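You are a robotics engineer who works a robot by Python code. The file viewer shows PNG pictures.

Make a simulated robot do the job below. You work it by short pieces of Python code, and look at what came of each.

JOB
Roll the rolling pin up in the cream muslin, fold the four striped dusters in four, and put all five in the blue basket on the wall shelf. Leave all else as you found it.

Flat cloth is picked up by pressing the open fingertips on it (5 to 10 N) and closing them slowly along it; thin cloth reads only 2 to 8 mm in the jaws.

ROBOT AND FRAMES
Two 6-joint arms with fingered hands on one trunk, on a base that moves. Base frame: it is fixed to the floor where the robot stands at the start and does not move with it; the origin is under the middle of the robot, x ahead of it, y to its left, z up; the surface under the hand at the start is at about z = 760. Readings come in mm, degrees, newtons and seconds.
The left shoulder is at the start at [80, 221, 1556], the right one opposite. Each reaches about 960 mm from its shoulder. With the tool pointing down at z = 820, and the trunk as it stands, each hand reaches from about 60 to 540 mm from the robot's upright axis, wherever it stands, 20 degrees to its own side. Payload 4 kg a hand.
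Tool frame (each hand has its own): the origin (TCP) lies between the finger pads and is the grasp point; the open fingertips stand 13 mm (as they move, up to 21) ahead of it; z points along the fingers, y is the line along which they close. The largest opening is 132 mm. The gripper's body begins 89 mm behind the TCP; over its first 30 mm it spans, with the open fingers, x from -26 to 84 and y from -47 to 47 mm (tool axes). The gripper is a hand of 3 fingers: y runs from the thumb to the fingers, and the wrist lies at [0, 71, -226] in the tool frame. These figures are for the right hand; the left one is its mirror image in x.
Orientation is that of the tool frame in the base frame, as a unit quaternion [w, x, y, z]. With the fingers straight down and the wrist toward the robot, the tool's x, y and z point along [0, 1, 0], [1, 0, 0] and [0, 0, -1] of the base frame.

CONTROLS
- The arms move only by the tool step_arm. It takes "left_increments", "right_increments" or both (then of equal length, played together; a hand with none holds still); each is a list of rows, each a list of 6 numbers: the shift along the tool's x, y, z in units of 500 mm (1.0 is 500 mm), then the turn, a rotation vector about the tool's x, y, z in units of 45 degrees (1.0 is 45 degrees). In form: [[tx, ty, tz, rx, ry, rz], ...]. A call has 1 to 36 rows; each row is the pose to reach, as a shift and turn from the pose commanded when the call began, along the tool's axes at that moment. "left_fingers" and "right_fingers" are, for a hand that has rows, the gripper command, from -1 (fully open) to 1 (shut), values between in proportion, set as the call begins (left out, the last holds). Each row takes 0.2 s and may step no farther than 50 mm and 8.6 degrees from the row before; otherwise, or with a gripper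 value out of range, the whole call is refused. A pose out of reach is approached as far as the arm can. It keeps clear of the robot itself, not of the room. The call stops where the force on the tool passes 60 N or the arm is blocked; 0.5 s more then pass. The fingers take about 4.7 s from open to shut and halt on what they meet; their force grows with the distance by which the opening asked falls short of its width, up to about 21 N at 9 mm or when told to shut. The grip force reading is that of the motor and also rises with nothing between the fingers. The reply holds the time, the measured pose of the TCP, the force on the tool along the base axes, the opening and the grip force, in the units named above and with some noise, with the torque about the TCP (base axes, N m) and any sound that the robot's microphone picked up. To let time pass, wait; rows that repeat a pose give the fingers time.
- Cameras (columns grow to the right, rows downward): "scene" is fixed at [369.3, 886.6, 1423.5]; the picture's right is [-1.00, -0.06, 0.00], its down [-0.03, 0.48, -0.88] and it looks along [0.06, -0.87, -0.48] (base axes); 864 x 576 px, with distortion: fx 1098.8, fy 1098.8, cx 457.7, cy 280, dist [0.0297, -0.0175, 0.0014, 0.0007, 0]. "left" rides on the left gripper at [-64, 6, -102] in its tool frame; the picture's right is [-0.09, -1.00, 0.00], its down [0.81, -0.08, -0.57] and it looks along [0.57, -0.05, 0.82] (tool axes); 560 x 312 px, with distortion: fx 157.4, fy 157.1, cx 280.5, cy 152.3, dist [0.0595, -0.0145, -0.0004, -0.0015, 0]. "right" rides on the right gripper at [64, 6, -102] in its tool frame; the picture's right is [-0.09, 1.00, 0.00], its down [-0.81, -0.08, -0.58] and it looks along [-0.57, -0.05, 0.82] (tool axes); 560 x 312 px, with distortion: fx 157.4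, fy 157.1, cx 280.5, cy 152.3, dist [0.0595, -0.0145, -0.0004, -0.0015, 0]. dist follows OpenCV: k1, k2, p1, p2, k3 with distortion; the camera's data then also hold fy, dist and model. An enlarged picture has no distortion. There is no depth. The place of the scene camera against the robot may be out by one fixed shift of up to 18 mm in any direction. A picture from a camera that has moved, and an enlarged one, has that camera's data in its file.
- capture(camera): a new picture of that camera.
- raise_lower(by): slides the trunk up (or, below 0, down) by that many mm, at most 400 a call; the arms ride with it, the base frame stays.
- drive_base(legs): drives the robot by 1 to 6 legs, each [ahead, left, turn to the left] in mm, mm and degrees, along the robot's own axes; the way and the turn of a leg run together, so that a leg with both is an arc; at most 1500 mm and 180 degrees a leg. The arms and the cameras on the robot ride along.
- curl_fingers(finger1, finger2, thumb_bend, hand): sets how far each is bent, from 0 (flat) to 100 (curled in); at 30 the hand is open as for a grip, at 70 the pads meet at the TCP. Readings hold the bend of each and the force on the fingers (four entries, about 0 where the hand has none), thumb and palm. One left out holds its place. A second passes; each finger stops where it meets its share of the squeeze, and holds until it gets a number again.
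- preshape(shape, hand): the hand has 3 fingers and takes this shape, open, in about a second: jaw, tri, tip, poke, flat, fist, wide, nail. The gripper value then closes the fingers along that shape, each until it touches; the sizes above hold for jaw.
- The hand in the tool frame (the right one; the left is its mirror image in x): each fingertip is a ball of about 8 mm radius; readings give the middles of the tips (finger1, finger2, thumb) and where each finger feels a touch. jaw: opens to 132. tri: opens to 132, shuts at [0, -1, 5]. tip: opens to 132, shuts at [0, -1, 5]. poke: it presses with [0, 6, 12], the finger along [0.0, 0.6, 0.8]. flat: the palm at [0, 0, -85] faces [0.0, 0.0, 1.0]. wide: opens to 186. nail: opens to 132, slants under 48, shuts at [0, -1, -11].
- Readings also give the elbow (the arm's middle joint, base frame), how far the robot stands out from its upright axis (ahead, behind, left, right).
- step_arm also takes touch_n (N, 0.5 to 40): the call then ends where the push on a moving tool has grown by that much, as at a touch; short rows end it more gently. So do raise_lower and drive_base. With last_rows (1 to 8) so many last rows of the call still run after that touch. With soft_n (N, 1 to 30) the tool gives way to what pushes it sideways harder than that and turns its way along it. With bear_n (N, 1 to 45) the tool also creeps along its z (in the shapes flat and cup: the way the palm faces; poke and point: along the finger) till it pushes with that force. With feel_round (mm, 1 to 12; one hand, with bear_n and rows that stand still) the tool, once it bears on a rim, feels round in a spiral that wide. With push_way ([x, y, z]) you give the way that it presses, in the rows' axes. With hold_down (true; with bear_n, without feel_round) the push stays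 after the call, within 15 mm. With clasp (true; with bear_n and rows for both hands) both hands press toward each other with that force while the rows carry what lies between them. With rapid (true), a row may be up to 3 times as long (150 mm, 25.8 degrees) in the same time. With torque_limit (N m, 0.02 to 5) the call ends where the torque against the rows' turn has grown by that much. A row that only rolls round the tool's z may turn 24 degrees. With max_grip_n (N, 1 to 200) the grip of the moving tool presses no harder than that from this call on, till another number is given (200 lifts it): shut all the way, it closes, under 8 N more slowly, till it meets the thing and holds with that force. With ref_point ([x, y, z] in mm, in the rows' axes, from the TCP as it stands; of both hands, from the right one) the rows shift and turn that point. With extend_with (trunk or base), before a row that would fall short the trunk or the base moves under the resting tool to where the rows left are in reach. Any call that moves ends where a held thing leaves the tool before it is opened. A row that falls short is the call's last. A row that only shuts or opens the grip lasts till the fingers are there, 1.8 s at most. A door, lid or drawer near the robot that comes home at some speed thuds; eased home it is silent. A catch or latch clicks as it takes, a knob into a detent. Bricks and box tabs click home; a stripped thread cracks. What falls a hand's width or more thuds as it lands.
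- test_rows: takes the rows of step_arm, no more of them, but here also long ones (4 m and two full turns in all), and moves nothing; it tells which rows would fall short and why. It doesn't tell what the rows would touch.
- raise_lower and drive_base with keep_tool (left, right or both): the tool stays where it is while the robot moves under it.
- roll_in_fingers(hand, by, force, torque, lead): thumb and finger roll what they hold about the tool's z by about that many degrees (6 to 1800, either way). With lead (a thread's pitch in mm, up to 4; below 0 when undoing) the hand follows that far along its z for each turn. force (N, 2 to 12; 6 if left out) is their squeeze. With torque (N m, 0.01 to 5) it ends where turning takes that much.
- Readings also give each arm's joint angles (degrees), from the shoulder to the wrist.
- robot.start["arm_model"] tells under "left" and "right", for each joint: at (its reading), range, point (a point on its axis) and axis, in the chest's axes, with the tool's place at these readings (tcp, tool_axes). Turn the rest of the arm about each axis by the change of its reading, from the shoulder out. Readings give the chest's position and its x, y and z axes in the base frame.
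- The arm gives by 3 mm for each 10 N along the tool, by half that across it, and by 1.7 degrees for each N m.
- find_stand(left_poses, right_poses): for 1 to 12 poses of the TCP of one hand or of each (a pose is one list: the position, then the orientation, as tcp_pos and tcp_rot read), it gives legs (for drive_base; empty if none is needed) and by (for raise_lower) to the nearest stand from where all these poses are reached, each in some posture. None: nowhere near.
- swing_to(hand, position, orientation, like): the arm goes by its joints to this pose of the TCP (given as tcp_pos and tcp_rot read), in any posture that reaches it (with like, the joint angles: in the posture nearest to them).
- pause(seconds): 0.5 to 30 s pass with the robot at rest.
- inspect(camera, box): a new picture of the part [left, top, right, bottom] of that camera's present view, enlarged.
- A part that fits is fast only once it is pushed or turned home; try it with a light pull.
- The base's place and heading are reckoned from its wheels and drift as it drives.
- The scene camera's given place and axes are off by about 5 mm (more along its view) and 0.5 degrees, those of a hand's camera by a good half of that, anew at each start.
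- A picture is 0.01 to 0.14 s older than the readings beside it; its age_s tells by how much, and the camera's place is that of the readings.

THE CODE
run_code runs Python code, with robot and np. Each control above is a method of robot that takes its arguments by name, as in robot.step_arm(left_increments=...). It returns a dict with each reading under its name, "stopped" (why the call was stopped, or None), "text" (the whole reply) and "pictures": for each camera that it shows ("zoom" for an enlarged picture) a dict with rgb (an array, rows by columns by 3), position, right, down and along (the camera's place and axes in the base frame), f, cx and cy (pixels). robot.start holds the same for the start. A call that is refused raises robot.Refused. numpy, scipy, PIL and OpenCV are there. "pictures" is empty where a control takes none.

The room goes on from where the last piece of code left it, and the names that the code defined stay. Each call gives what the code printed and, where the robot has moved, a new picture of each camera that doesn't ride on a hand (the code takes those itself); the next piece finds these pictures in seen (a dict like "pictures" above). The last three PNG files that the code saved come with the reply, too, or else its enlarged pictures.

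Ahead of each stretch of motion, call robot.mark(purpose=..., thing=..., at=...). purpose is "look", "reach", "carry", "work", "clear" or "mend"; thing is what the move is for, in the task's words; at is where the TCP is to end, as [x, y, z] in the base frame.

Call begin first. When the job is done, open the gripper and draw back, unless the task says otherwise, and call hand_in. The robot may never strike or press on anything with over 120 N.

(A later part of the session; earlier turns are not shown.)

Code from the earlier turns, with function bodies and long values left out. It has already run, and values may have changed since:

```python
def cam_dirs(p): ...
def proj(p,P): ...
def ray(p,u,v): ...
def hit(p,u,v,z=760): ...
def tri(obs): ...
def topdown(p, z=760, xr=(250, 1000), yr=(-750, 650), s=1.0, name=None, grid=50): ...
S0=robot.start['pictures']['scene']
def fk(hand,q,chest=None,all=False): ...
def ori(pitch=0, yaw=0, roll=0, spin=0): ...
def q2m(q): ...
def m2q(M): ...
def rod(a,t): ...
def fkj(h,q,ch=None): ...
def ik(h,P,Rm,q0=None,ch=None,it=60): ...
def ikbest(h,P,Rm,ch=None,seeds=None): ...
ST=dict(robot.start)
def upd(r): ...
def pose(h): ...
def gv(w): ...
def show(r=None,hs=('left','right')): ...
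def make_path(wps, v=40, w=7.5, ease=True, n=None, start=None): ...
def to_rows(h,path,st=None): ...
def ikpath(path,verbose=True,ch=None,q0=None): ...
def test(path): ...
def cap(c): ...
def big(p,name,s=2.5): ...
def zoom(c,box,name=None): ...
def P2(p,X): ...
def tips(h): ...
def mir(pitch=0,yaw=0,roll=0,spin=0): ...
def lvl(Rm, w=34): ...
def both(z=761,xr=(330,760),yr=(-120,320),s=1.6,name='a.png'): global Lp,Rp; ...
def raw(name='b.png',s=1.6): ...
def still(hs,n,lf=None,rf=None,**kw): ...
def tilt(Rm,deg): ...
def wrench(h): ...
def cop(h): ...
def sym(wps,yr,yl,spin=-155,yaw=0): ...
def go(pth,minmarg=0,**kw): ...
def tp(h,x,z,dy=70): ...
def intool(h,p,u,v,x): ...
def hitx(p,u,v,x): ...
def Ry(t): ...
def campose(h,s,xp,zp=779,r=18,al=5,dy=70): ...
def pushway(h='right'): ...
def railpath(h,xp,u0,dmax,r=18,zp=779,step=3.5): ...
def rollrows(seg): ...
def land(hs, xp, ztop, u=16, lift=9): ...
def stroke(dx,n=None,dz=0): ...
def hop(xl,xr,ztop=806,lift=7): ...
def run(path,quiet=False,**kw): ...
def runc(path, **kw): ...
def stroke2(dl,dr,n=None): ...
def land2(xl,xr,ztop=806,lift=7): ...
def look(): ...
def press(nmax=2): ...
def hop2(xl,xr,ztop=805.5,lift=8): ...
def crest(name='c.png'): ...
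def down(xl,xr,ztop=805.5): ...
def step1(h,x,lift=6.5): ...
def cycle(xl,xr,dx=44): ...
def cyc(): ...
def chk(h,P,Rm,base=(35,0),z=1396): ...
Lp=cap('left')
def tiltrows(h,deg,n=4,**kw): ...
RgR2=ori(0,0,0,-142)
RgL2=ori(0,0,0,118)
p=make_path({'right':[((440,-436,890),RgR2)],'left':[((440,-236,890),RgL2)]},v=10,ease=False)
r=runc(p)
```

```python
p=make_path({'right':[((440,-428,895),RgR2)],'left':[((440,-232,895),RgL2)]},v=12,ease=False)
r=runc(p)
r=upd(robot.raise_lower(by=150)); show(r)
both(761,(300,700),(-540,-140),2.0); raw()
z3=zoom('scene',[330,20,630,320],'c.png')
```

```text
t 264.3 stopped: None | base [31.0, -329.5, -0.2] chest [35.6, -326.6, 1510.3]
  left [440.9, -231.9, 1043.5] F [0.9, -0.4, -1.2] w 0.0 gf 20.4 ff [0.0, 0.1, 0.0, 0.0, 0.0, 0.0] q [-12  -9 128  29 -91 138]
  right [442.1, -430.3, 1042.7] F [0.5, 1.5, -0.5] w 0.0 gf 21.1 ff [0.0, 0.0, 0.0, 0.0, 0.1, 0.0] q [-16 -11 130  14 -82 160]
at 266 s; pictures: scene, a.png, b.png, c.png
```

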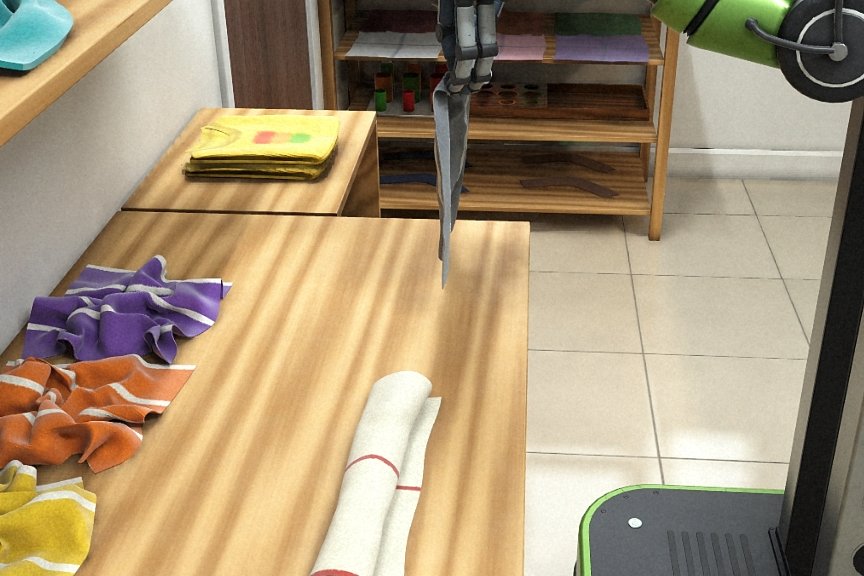

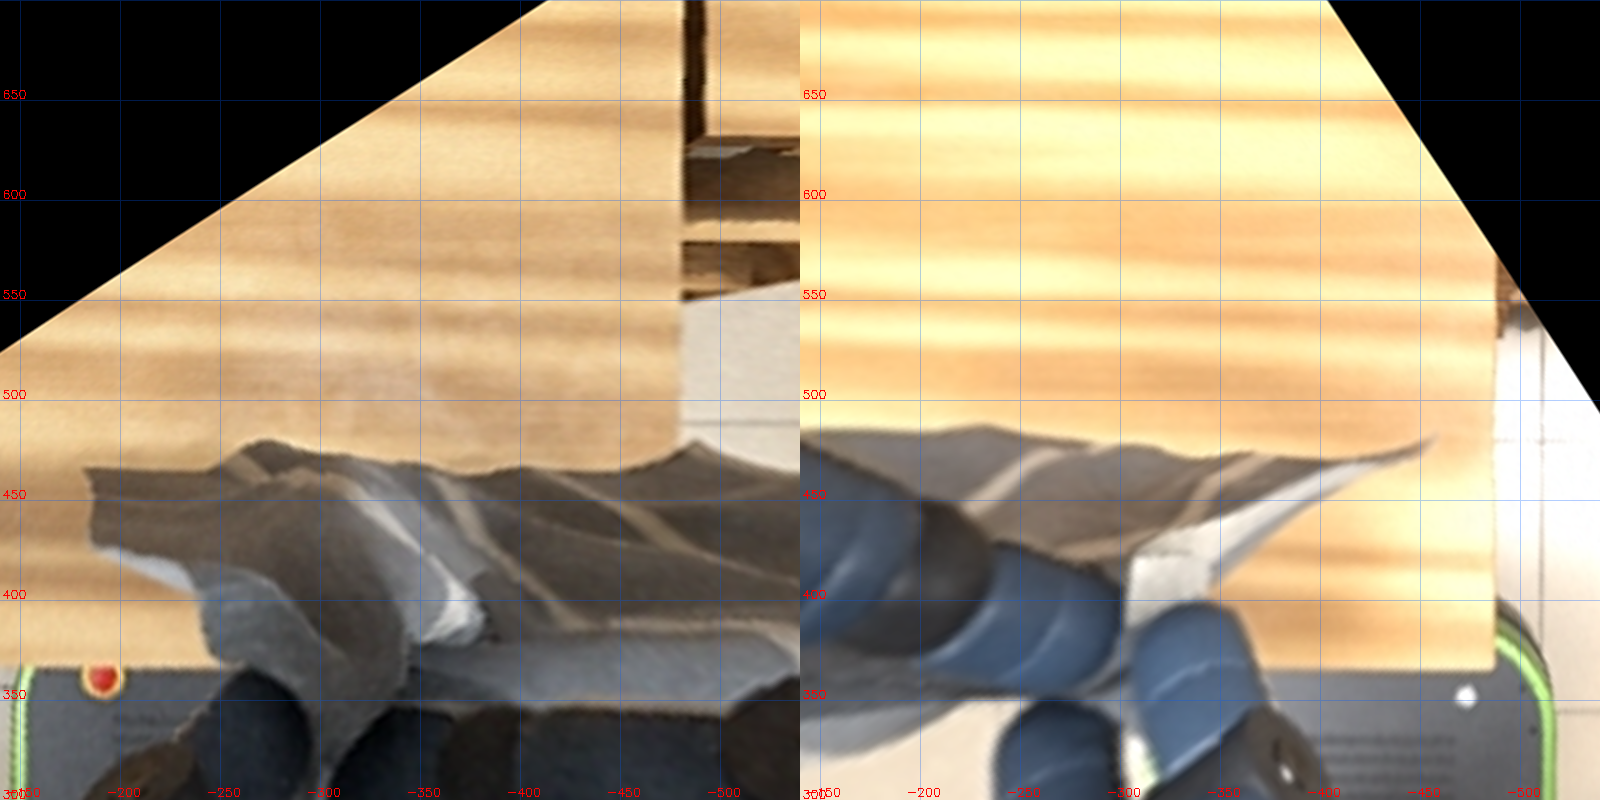

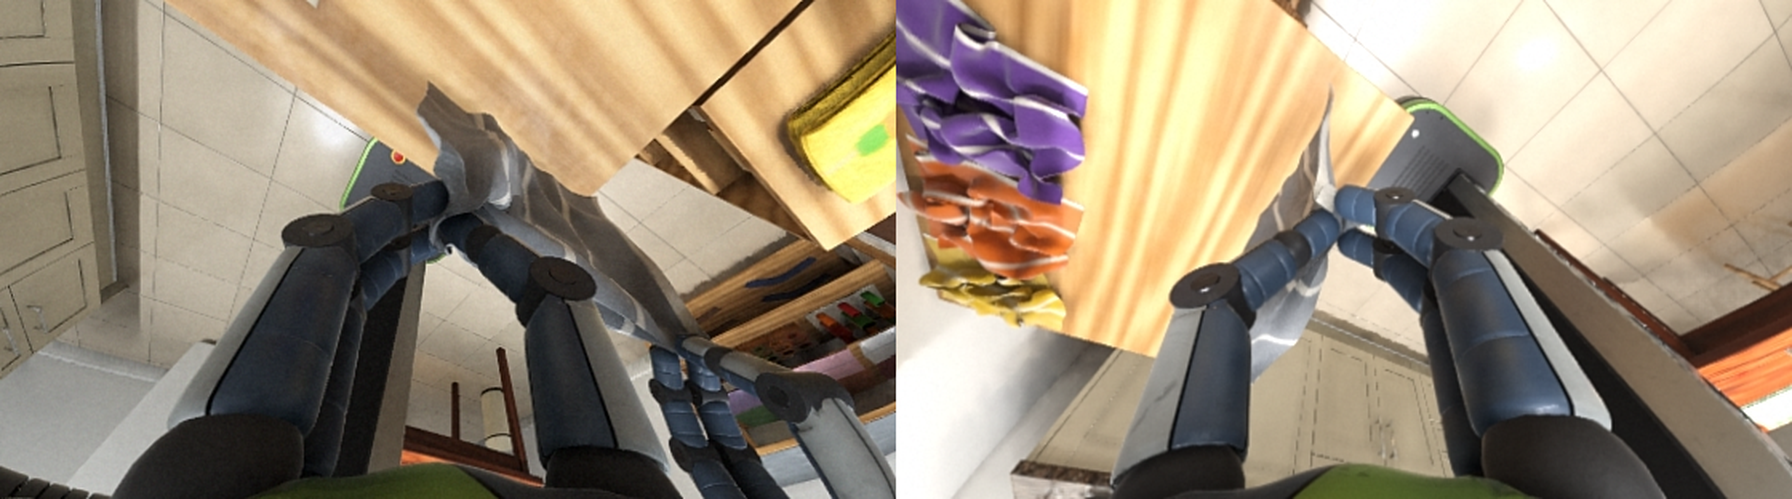

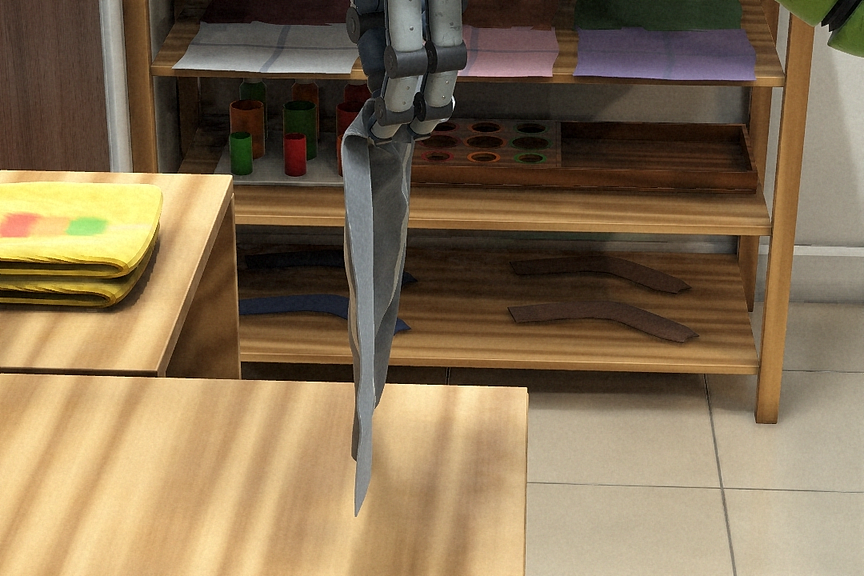

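```python
print(tri([(S0,443,290),(Lp,428/1.6,81/1.6)]))
robot.mark(purpose='work',thing='grey striped duster',at=[625,-428,880])
p=make_path({'right':[((470,-428,1005),RgR2),((545,-428,930),RgR2),((625,-428,880),RgR2)],'left':[((470,-232,1005),RgL2),((545,-232,930),RgL2),((625,-232,880),RgL2)]},v=26)
ikpath(p)
r=runc(p); show(r)
both(761,(380,700),(-540,-140),2.2); raw()
z3=zoom('scene',[260,150,500,330],'c.png')
```

```text
(array([ 462.03453208, -185.50372778,  817.53518699]), [8.008790864251624, 8.008790864251518])
right rows 12 min margin 13 at 0 max err 0.0 max dq 6 q_end [-10  14  74  22 -54 144] wrist end [ 569. -472. 1106.] wrist xmax [ 569. -472. 1106.]
left rows 12 min margin 21 at 0 max err 0.0 max dq 7 q_end [ -7  17  70  35 -65 117] wrist end [ 592. -170. 1106.] wrist xmax [ 592. -170. 1106.]
t 268.6 stopped: None | base [31.0, -329.5, -0.2] chest [37.9, -326.6, 1510.2]
  left [624.4, -231.8, 880.0] F [-0.1, 0.2, -0.4] w 0.0 gf 21.3 ff [0.0, 0.0, 0.0, 0.1, 0.1, 0.1] q [ -7  16  72  35 -66 117]
  right [624.5, -429.0, 880.8] F [-0.7, 0.9, 0.0] w 0.0 gf 21.5 ff [0.0, 0.0, 0.0, 0.0, 0.0, 0.0] q [-10  12  76  22 -54 145]
at 269 s; pictures: scene, a.png, b.png, c.png
```

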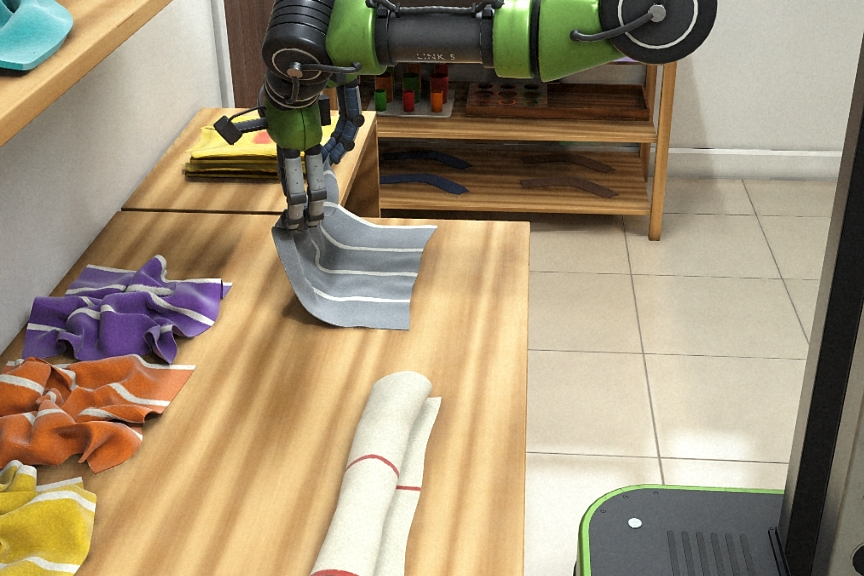

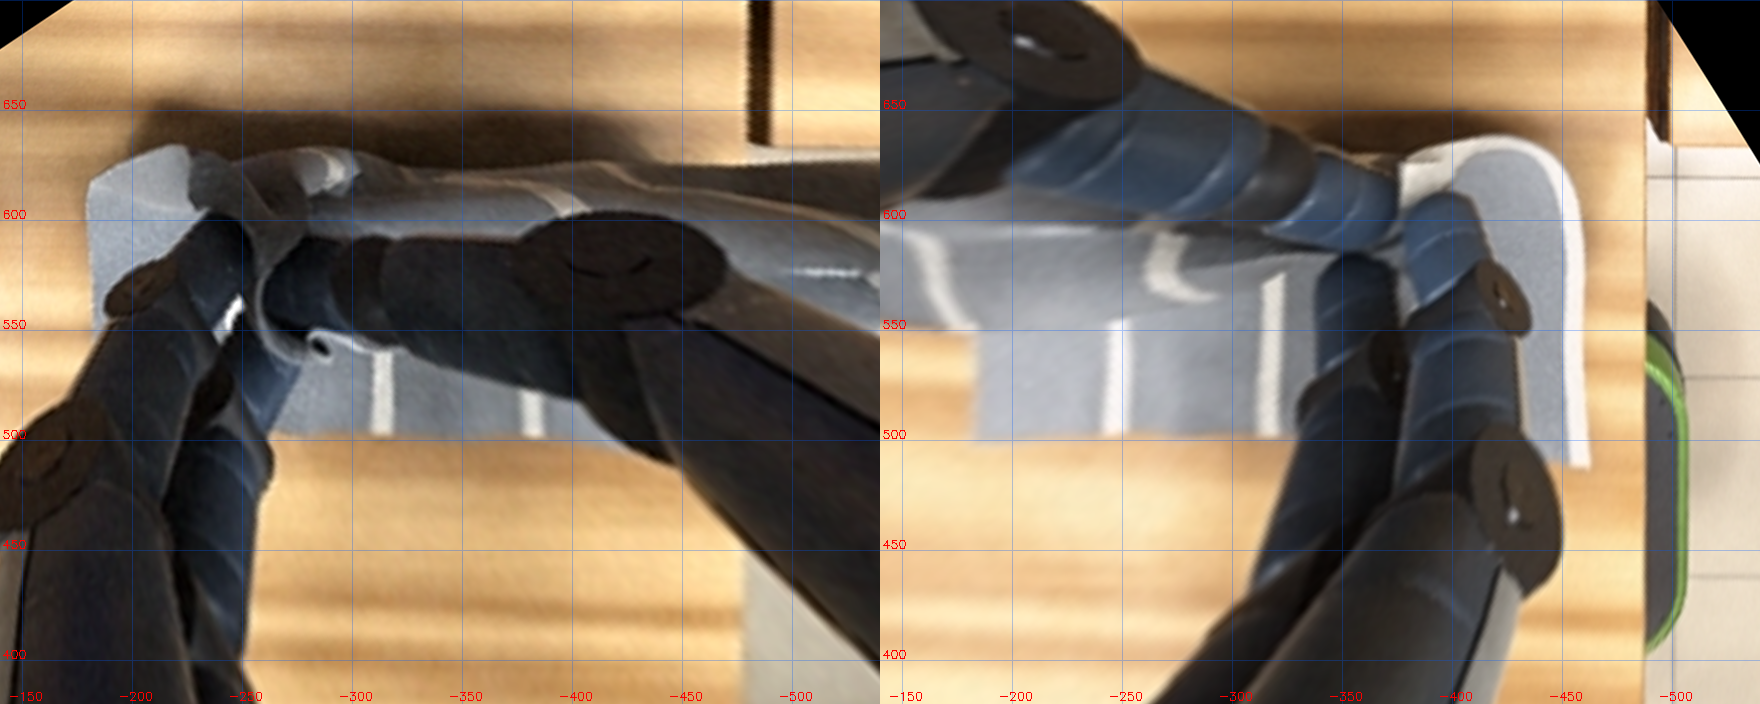

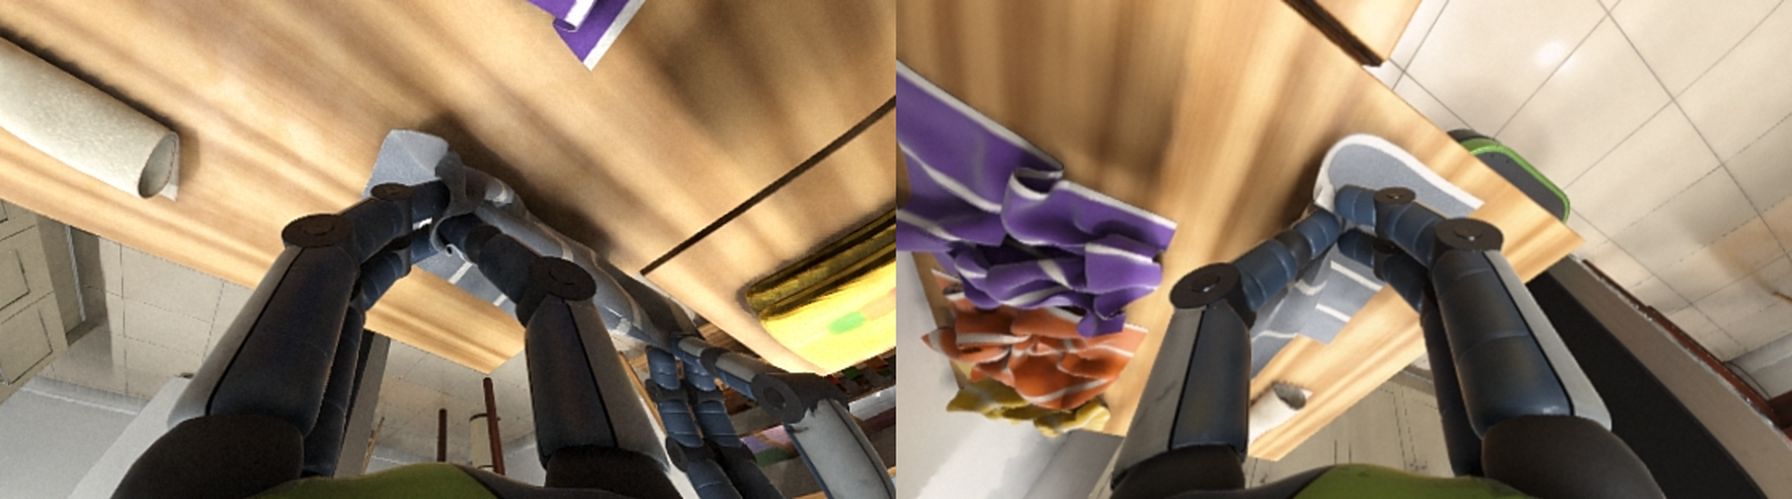

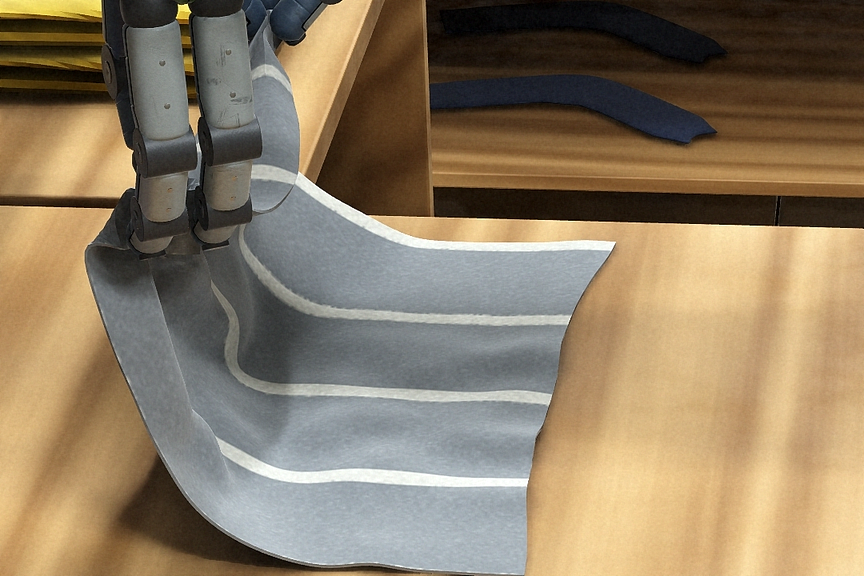

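```python
robot.mark(purpose='work',thing='grey striped duster',at=[513,-434,788])
p=make_path({'right':[((595,-430,872),RgR2),((548,-433,828),RgR2),((513,-434,788),RgR2)],'left':[((595,-234,872),RgL2),((548,-236,828),RgL2),((511,-237,790),RgL2)]},v=20)
r=runc(p); show(r)
both(763,(420,700),(-520,-140),2.3); raw()
z3=zoom('scene',[260,190,500,350],'c.png')
```

```text
t 271.3 stopped: None | base [31.0, -329.5, -0.2] chest [36.8, -326.7, 1510.2]
  left [510.9, -237.0, 790.0] F [0.6, -0.1, -0.5] w 0.0 gf 20.9 ff [0.0, 0.1, 0.1, 0.0, 0.0, 0.0] q [-10   1  75  38 -55 112]
  right [513.4, -434.6, 787.2] F [0.3, 0.7, 0.3] w 0.0 gf 20.7 ff [0.0, 0.0, 0.0, 0.0, 0.0, 0.0] q [-12  -2  77  25 -42 140]
at 271 s; pictures: scene, a.png, b.png, c.png
```

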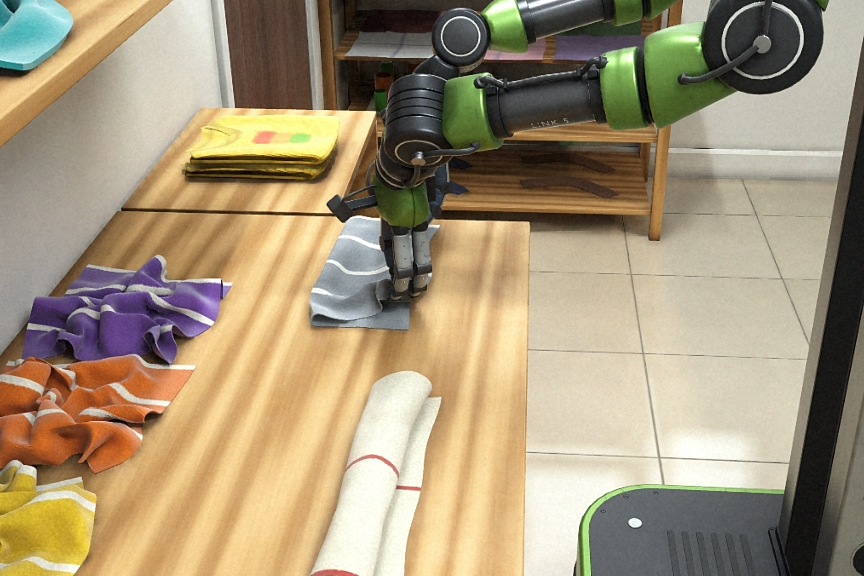

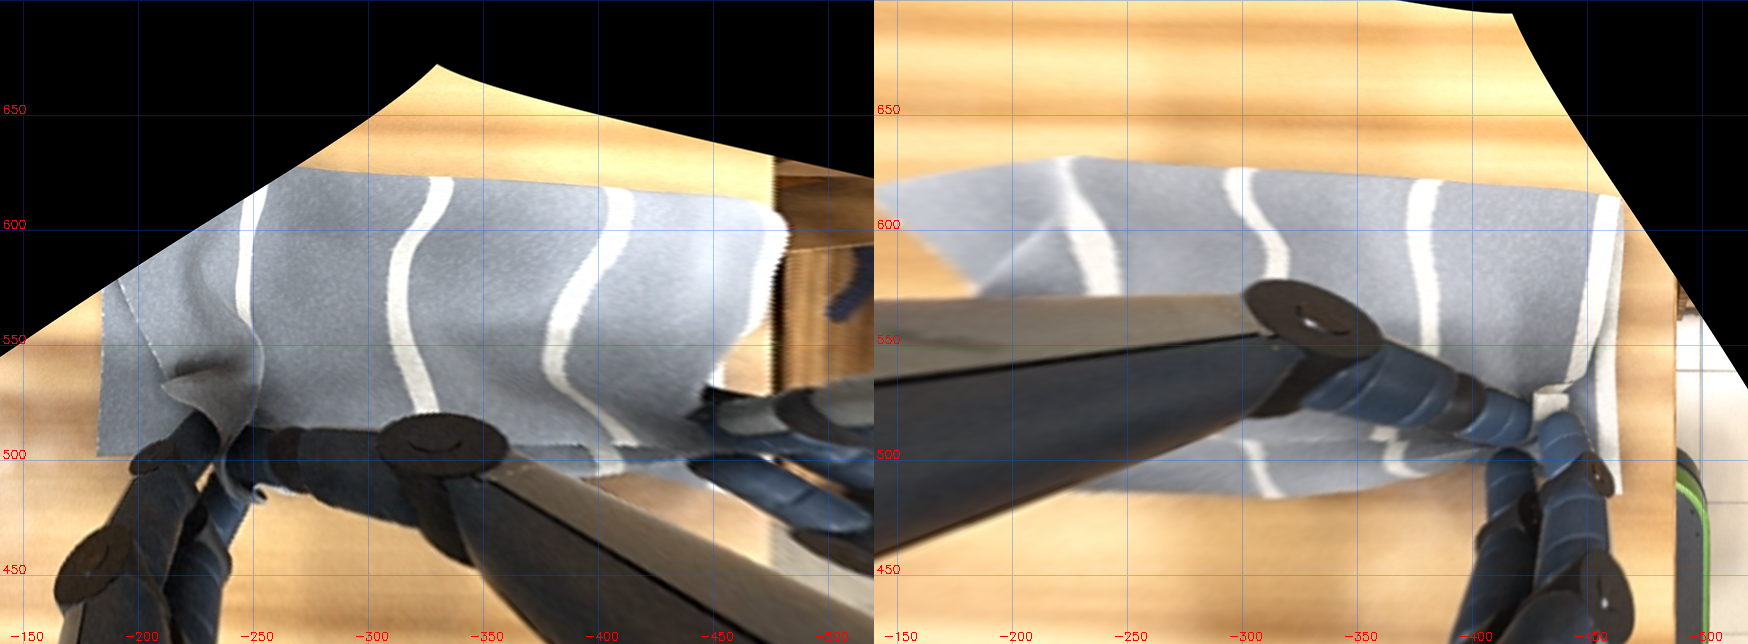

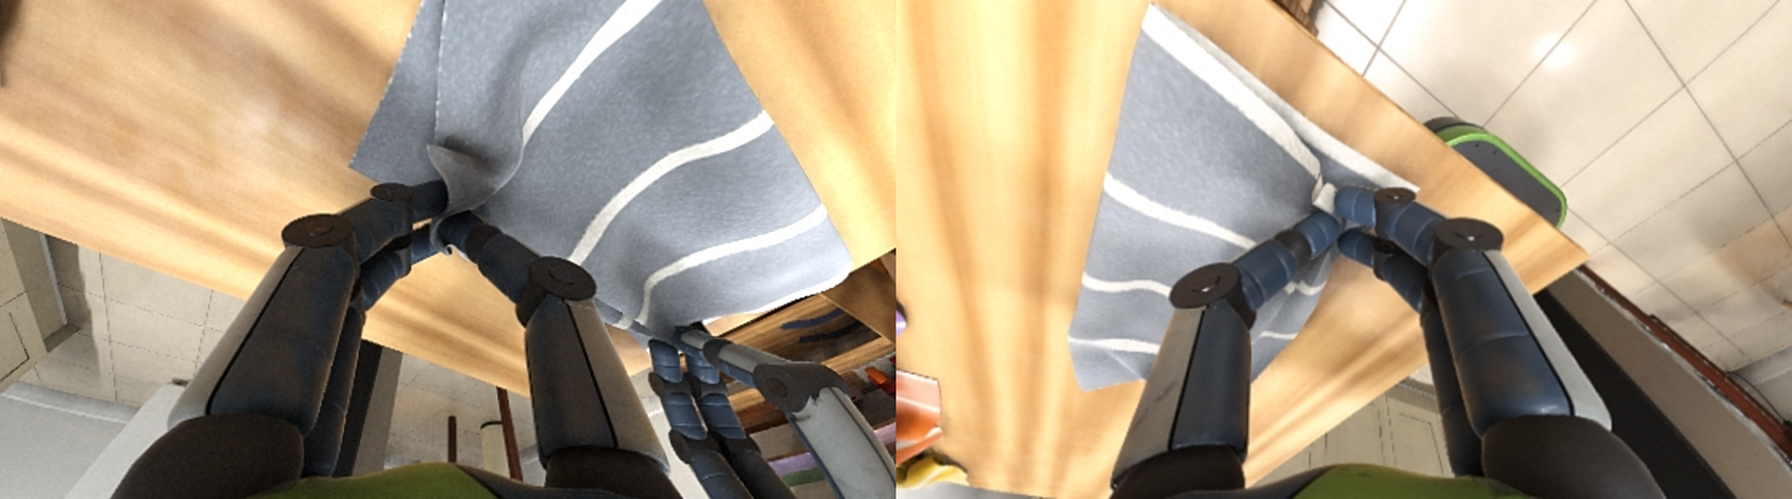

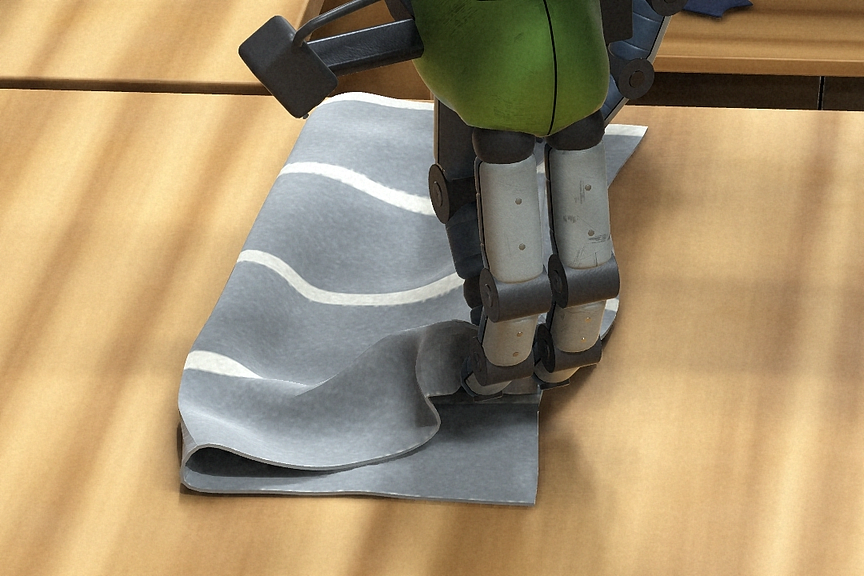

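```python
robot.mark(purpose='work',thing='grey striped duster',at=[515,-207,788])
p=make_path({'left':[((514,-207,788),RgL2)]},v=5,ease=False)
r=run(p,max_grip_n=2,touch_n=7,lf=0); show(r,['right'])
print(ST['left_fingertips'])
both(763,(420,700),(-520,-140),2.3)
z1=zoom('left',[195,50,365,180],'b.png')
z3=zoom('scene',[290,230,470,350],'c.png')
```

```text
t 273.0 stopped: stopped in row 6 (left hand): the force on the tool changed by as much as was asked; the commanded pose now lies on the row's line, as far along as the tool got | base [31.0, -329.5, -0.2] chest [36.8, -326.7, 1510.2]
  left [512.4, -224.6, 790.0] F [0.7, -3.2, 0.0] w 0.0 gf 2.4 ff [0.1, 0.0, 0.1, 0.0, 0.0, 0.0] q [ -8   1  75  39 -56 110]
t 273.0 stopped: stopped in row 6 (left hand): the force on the tool changed by as much as was asked; the commanded pose now lies on the row's line, as far along as the tool got | base [31.0, -329.5, -0.2] chest [36.8, -326.7, 1510.2]
  right [513.3, -432.3, 788.0] F [0.2, 3.3, 0.3] w 0.0 gf 21.0 ff [0.0, 0.0, 0.1, 0.0, 0.1, 0.0] q [-12  -2  78  25 -42 140]
[[-12.3, 6.5, 5.7], [12.6, 6.5, 6.4], [-0.5, -7.9, 7.0]]
at 273 s; pictures: scene, a.png, b.png, c.png
```

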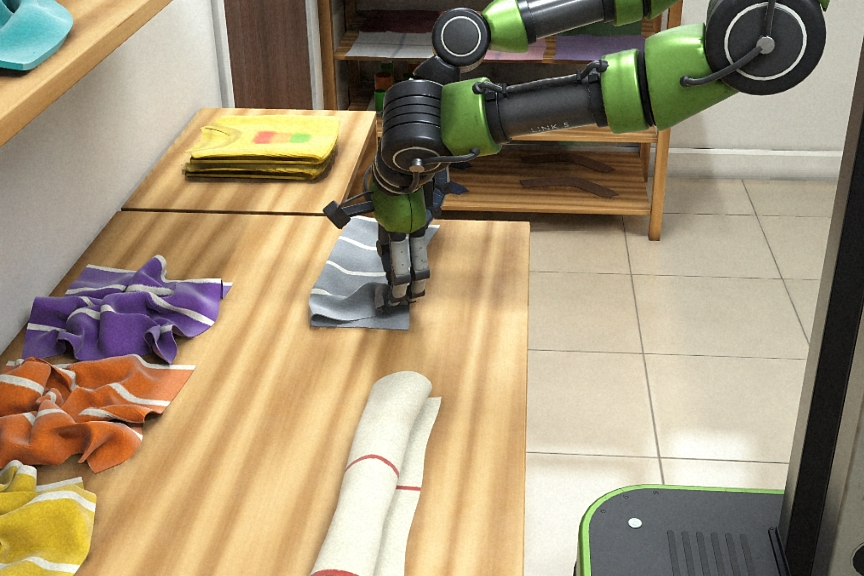

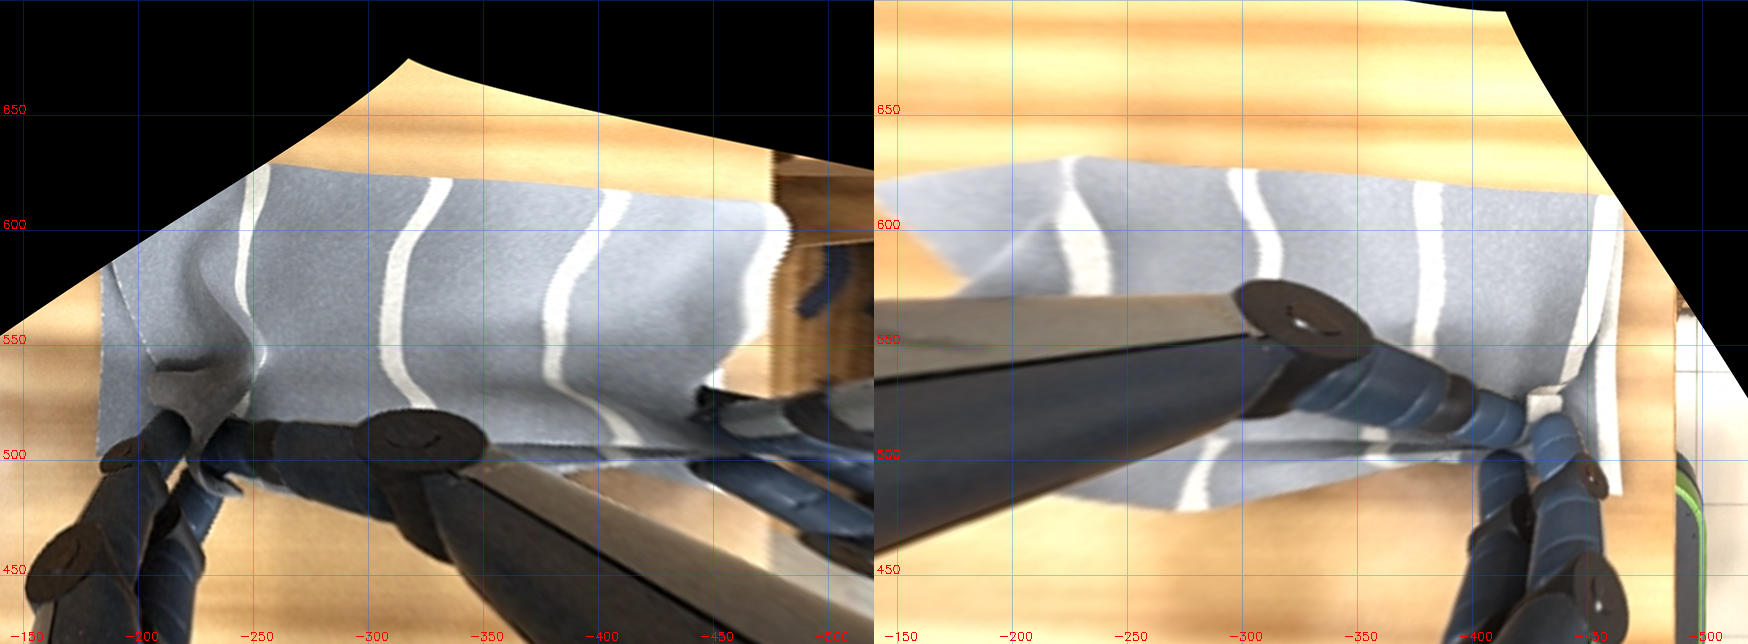

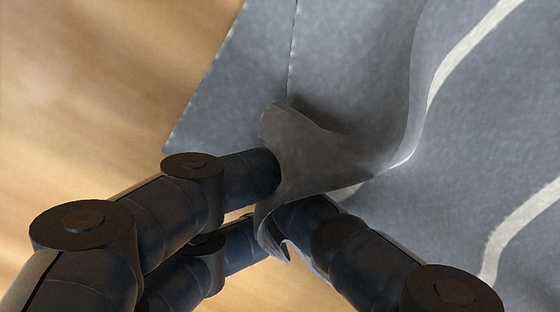

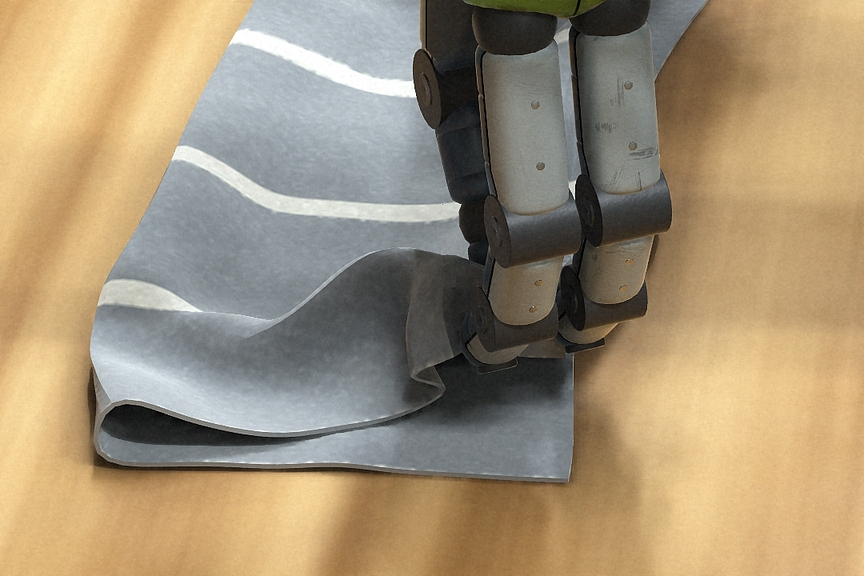

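```python
p=make_path({'left':[((515,-198,788),RgL2)]},v=4,ease=False)
r=run(p,max_grip_n=1,touch_n=6,lf=0); show(r,['right'])
print(ST['left_fingertips'])
both(763,(420,700),(-520,-140),2.3)
z1=zoom('left',[195,50,365,180],'b.png')
z3=zoom('scene',[290,230,470,350],'c.png')
```

```text
t 274.4 stopped: stopped in row 4 (left hand): the force on the tool changed by as much as was asked; the commanded pose now lies on the row's line, as far along as the tool got | base [31.0, -329.5, -0.2] chest [36.9, -326.7, 1510.2]
  left [512.8, -219.6, 789.6] F [0.4, -4.0, -0.5] w 0.0 gf 1.1 ff [0.1, 0.0, 0.0, 0.0, 0.1, 0.0] q [ -8   1  75  39 -57 109]
t 274.4 stopped: stopped in row 4 (left hand): the force on the tool changed by as much as was asked; the commanded pose now lies on the row's line, as far along as the tool got | base [31.0, -329.5, -0.2] chest [36.9, -326.7, 1510.2]
  right [513.0, -430.1, 788.6] F [0.3, 4.4, 0.2] w 0.0 gf 21.4 ff [0.0, 0.0, 0.0, 0.0, 0.0, 0.0] q [-12  -2  78  25 -42 140]
[[-12.3, 6.5, 5.7], [11.7, 4.7, 5.8], [-0.6, -8.7, 7.0]]
at 275 s; pictures: scene, a.png, b.png, c.png
```

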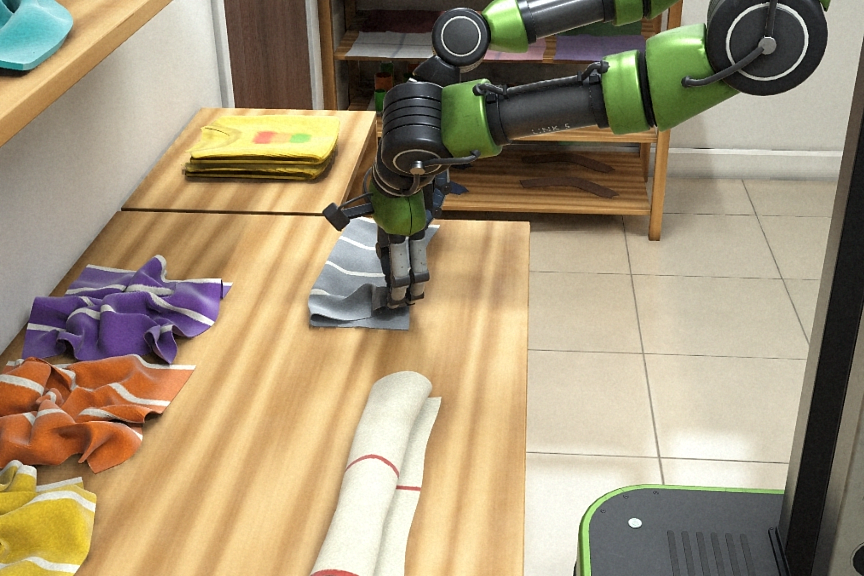

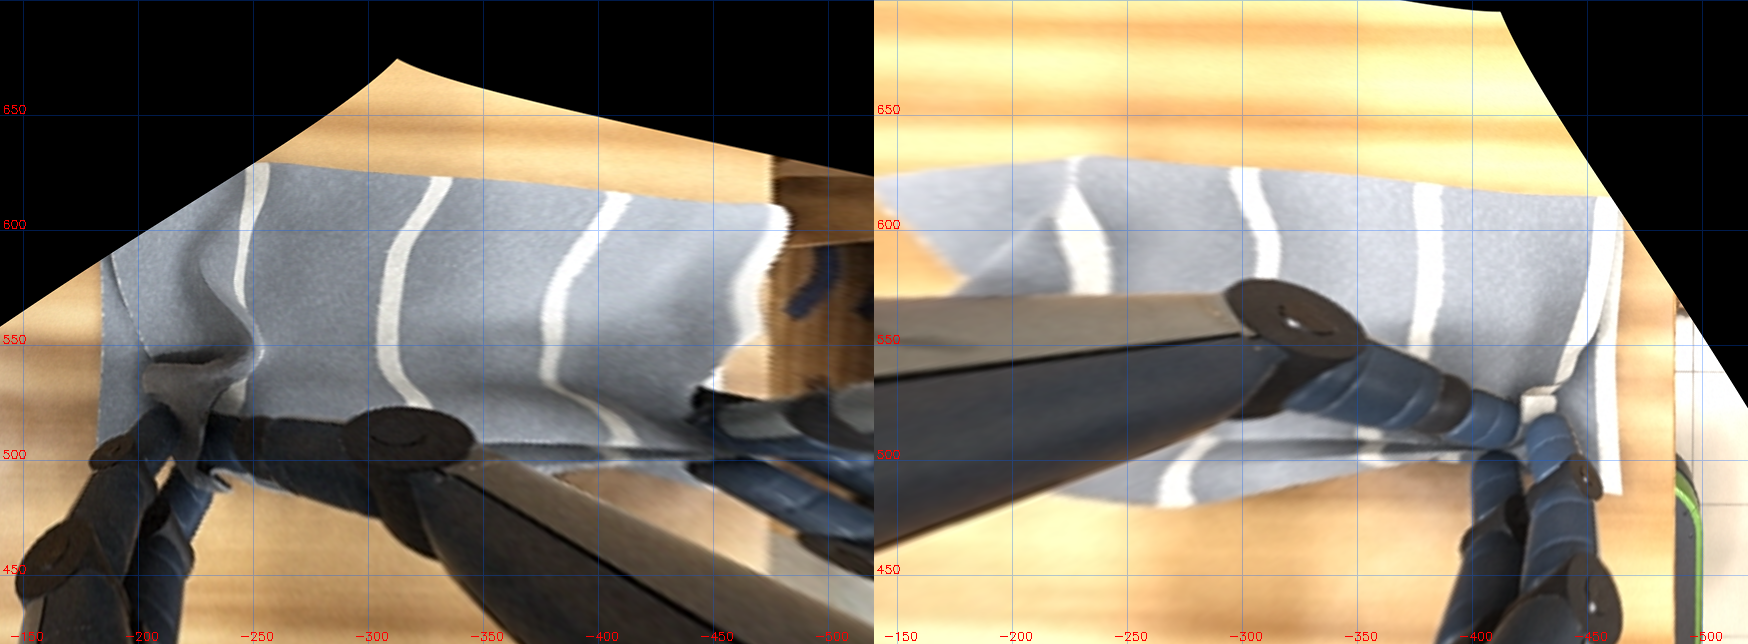

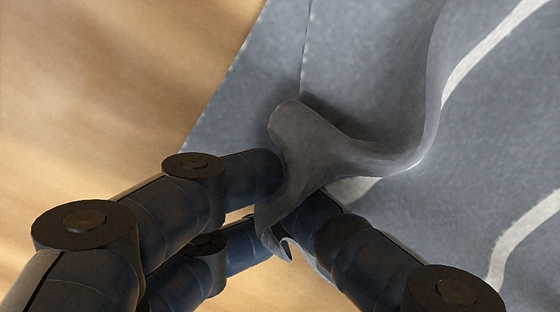

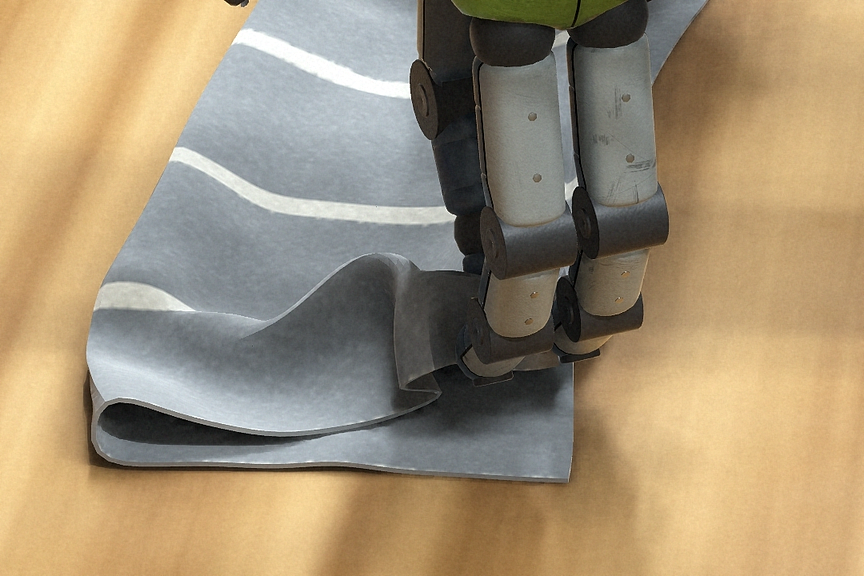

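```python
p=make_path({'left':[((515,-203,792),RgL2)]},v=4,ease=False)
r=run(p,max_grip_n=200,lf=34); show(r,['right'])
both(763,(420,700),(-520,-140),2.3)
z1=zoom('left',[195,50,365,180],'b.png')
z3=zoom('scene',[290,230,470,350],'c.png')
```

```text
t 276.5 stopped: None | base [31.0, -329.5, -0.2] chest [36.9, -326.5, 1510.2]
  left [515.0, -201.1, 791.7] F [0.4, 0.2, -0.7] w 34.4 gf 0.0 ff [0.1, 0.1, 0.1, 0.0, 0.1, 0.0] q [ -5   1  76  38 -58 108]
t 276.5 stopped: None | base [31.0, -329.5, -0.2] chest [36.9, -326.5, 1510.2]
  right [513.0, -430.9, 788.5] F [-0.3, 0.0, 0.3] w 0.0 gf 21.6 ff [0.0, 0.0, 0.1, 0.1, 0.1, 0.1] q [-12  -2  78  25 -42 140]
at 276 s; pictures: scene, a.png, b.png, c.png
```

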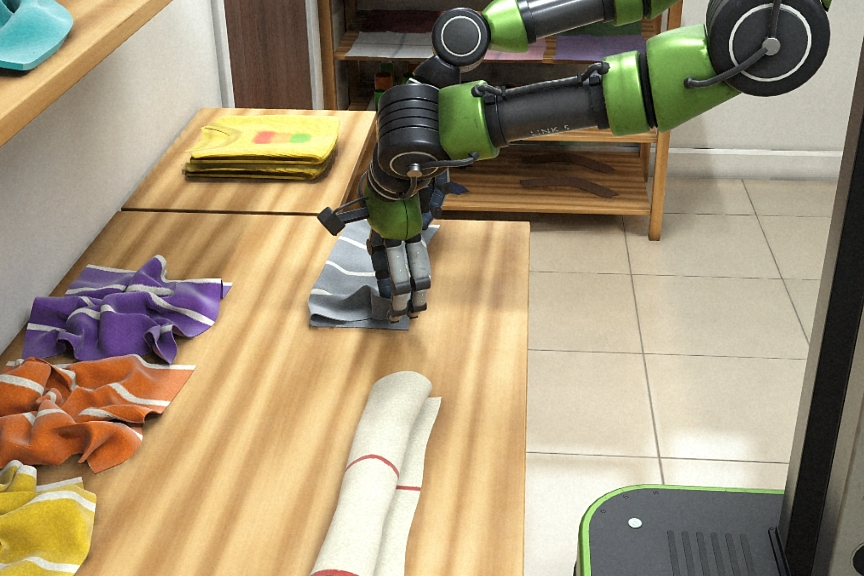

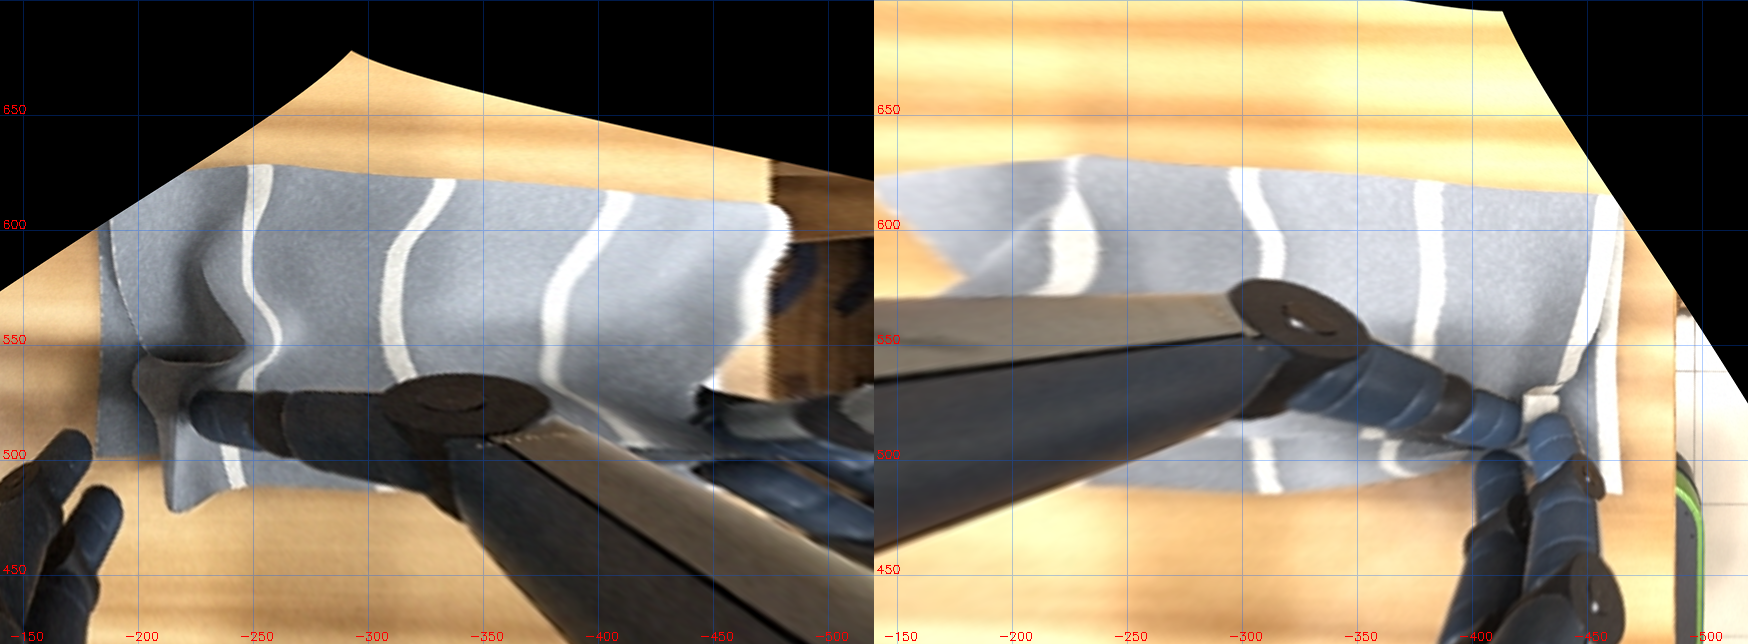

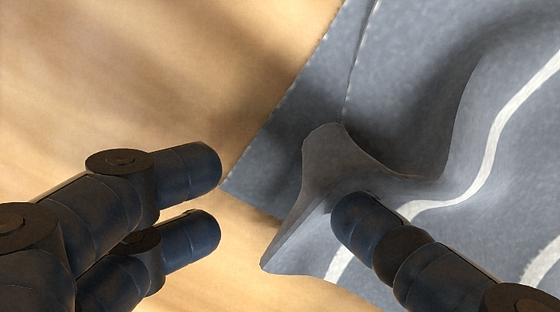

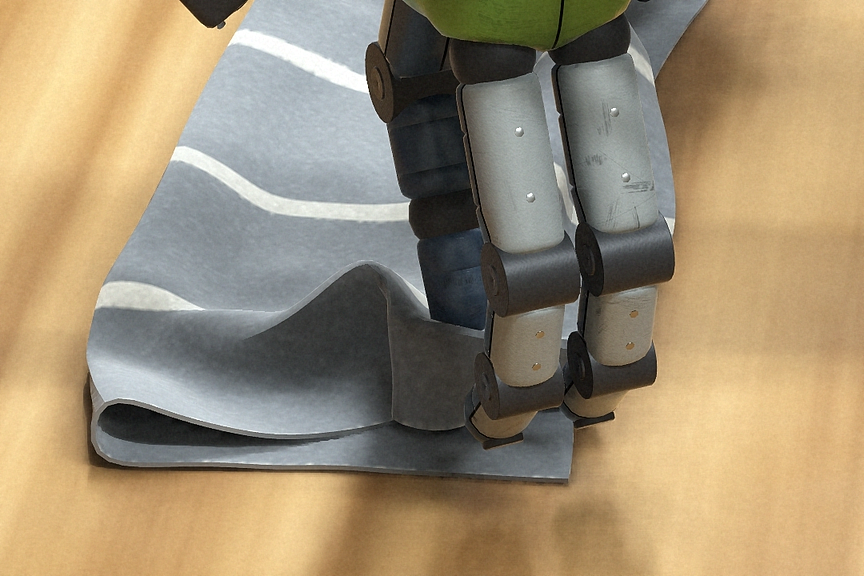

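```python
robot.mark(purpose='clear',thing='grey striped duster',at=[513,-431,800])
p=make_path({'right':[((513,-431,797),RgR2)],'left':[((520,-205,812),ori(0,0,0,108))]},v=5,ease=False)
r=run(p,rf=36,lf=44,quiet=True)
robot.mark(purpose='reach',thing='grey striped duster',at=[537,-220,779])
RL90=tilt(ori(0,0,0,90),1.4)
p=make_path({'right':[((505,-450,840),RgR2),((490,-520,870),ori(0,0,0,-135))],'left':[((530,-214,814),ori(0,0,0,98)),((537,-220,806),RL90)]},v=25)
r=go(p)
both(763,(420,700),(-520,-140),2.3)
z1=zoom('left',[195,50,365,180],'b.png')
z3=zoom('scene',[270,190,480,350],'c.png')
```

```text
t 280.0 stopped: None | base [31.0, -329.5, -0.2] chest [37.0, -326.9, 1510.2]
  right [490.1, -519.5, 870.8] F [0.6, 0.8, 0.2] w 36.6 gf 0.0 ff [0.1, 0.0, 0.0, 0.1, 0.1, 0.1] q [  4  -8  99  32 -65 124]
  left [536.9, -219.9, 805.4] F [0.9, 0.1, -0.3] w 43.0 gf 0.1 ff [0.0, 0.1, 0.0, 0.0, 0.0, 0.1] q [ -5   9  67  43 -76  85]
at 280 s; pictures: scene, a.png, b.png, c.png
```

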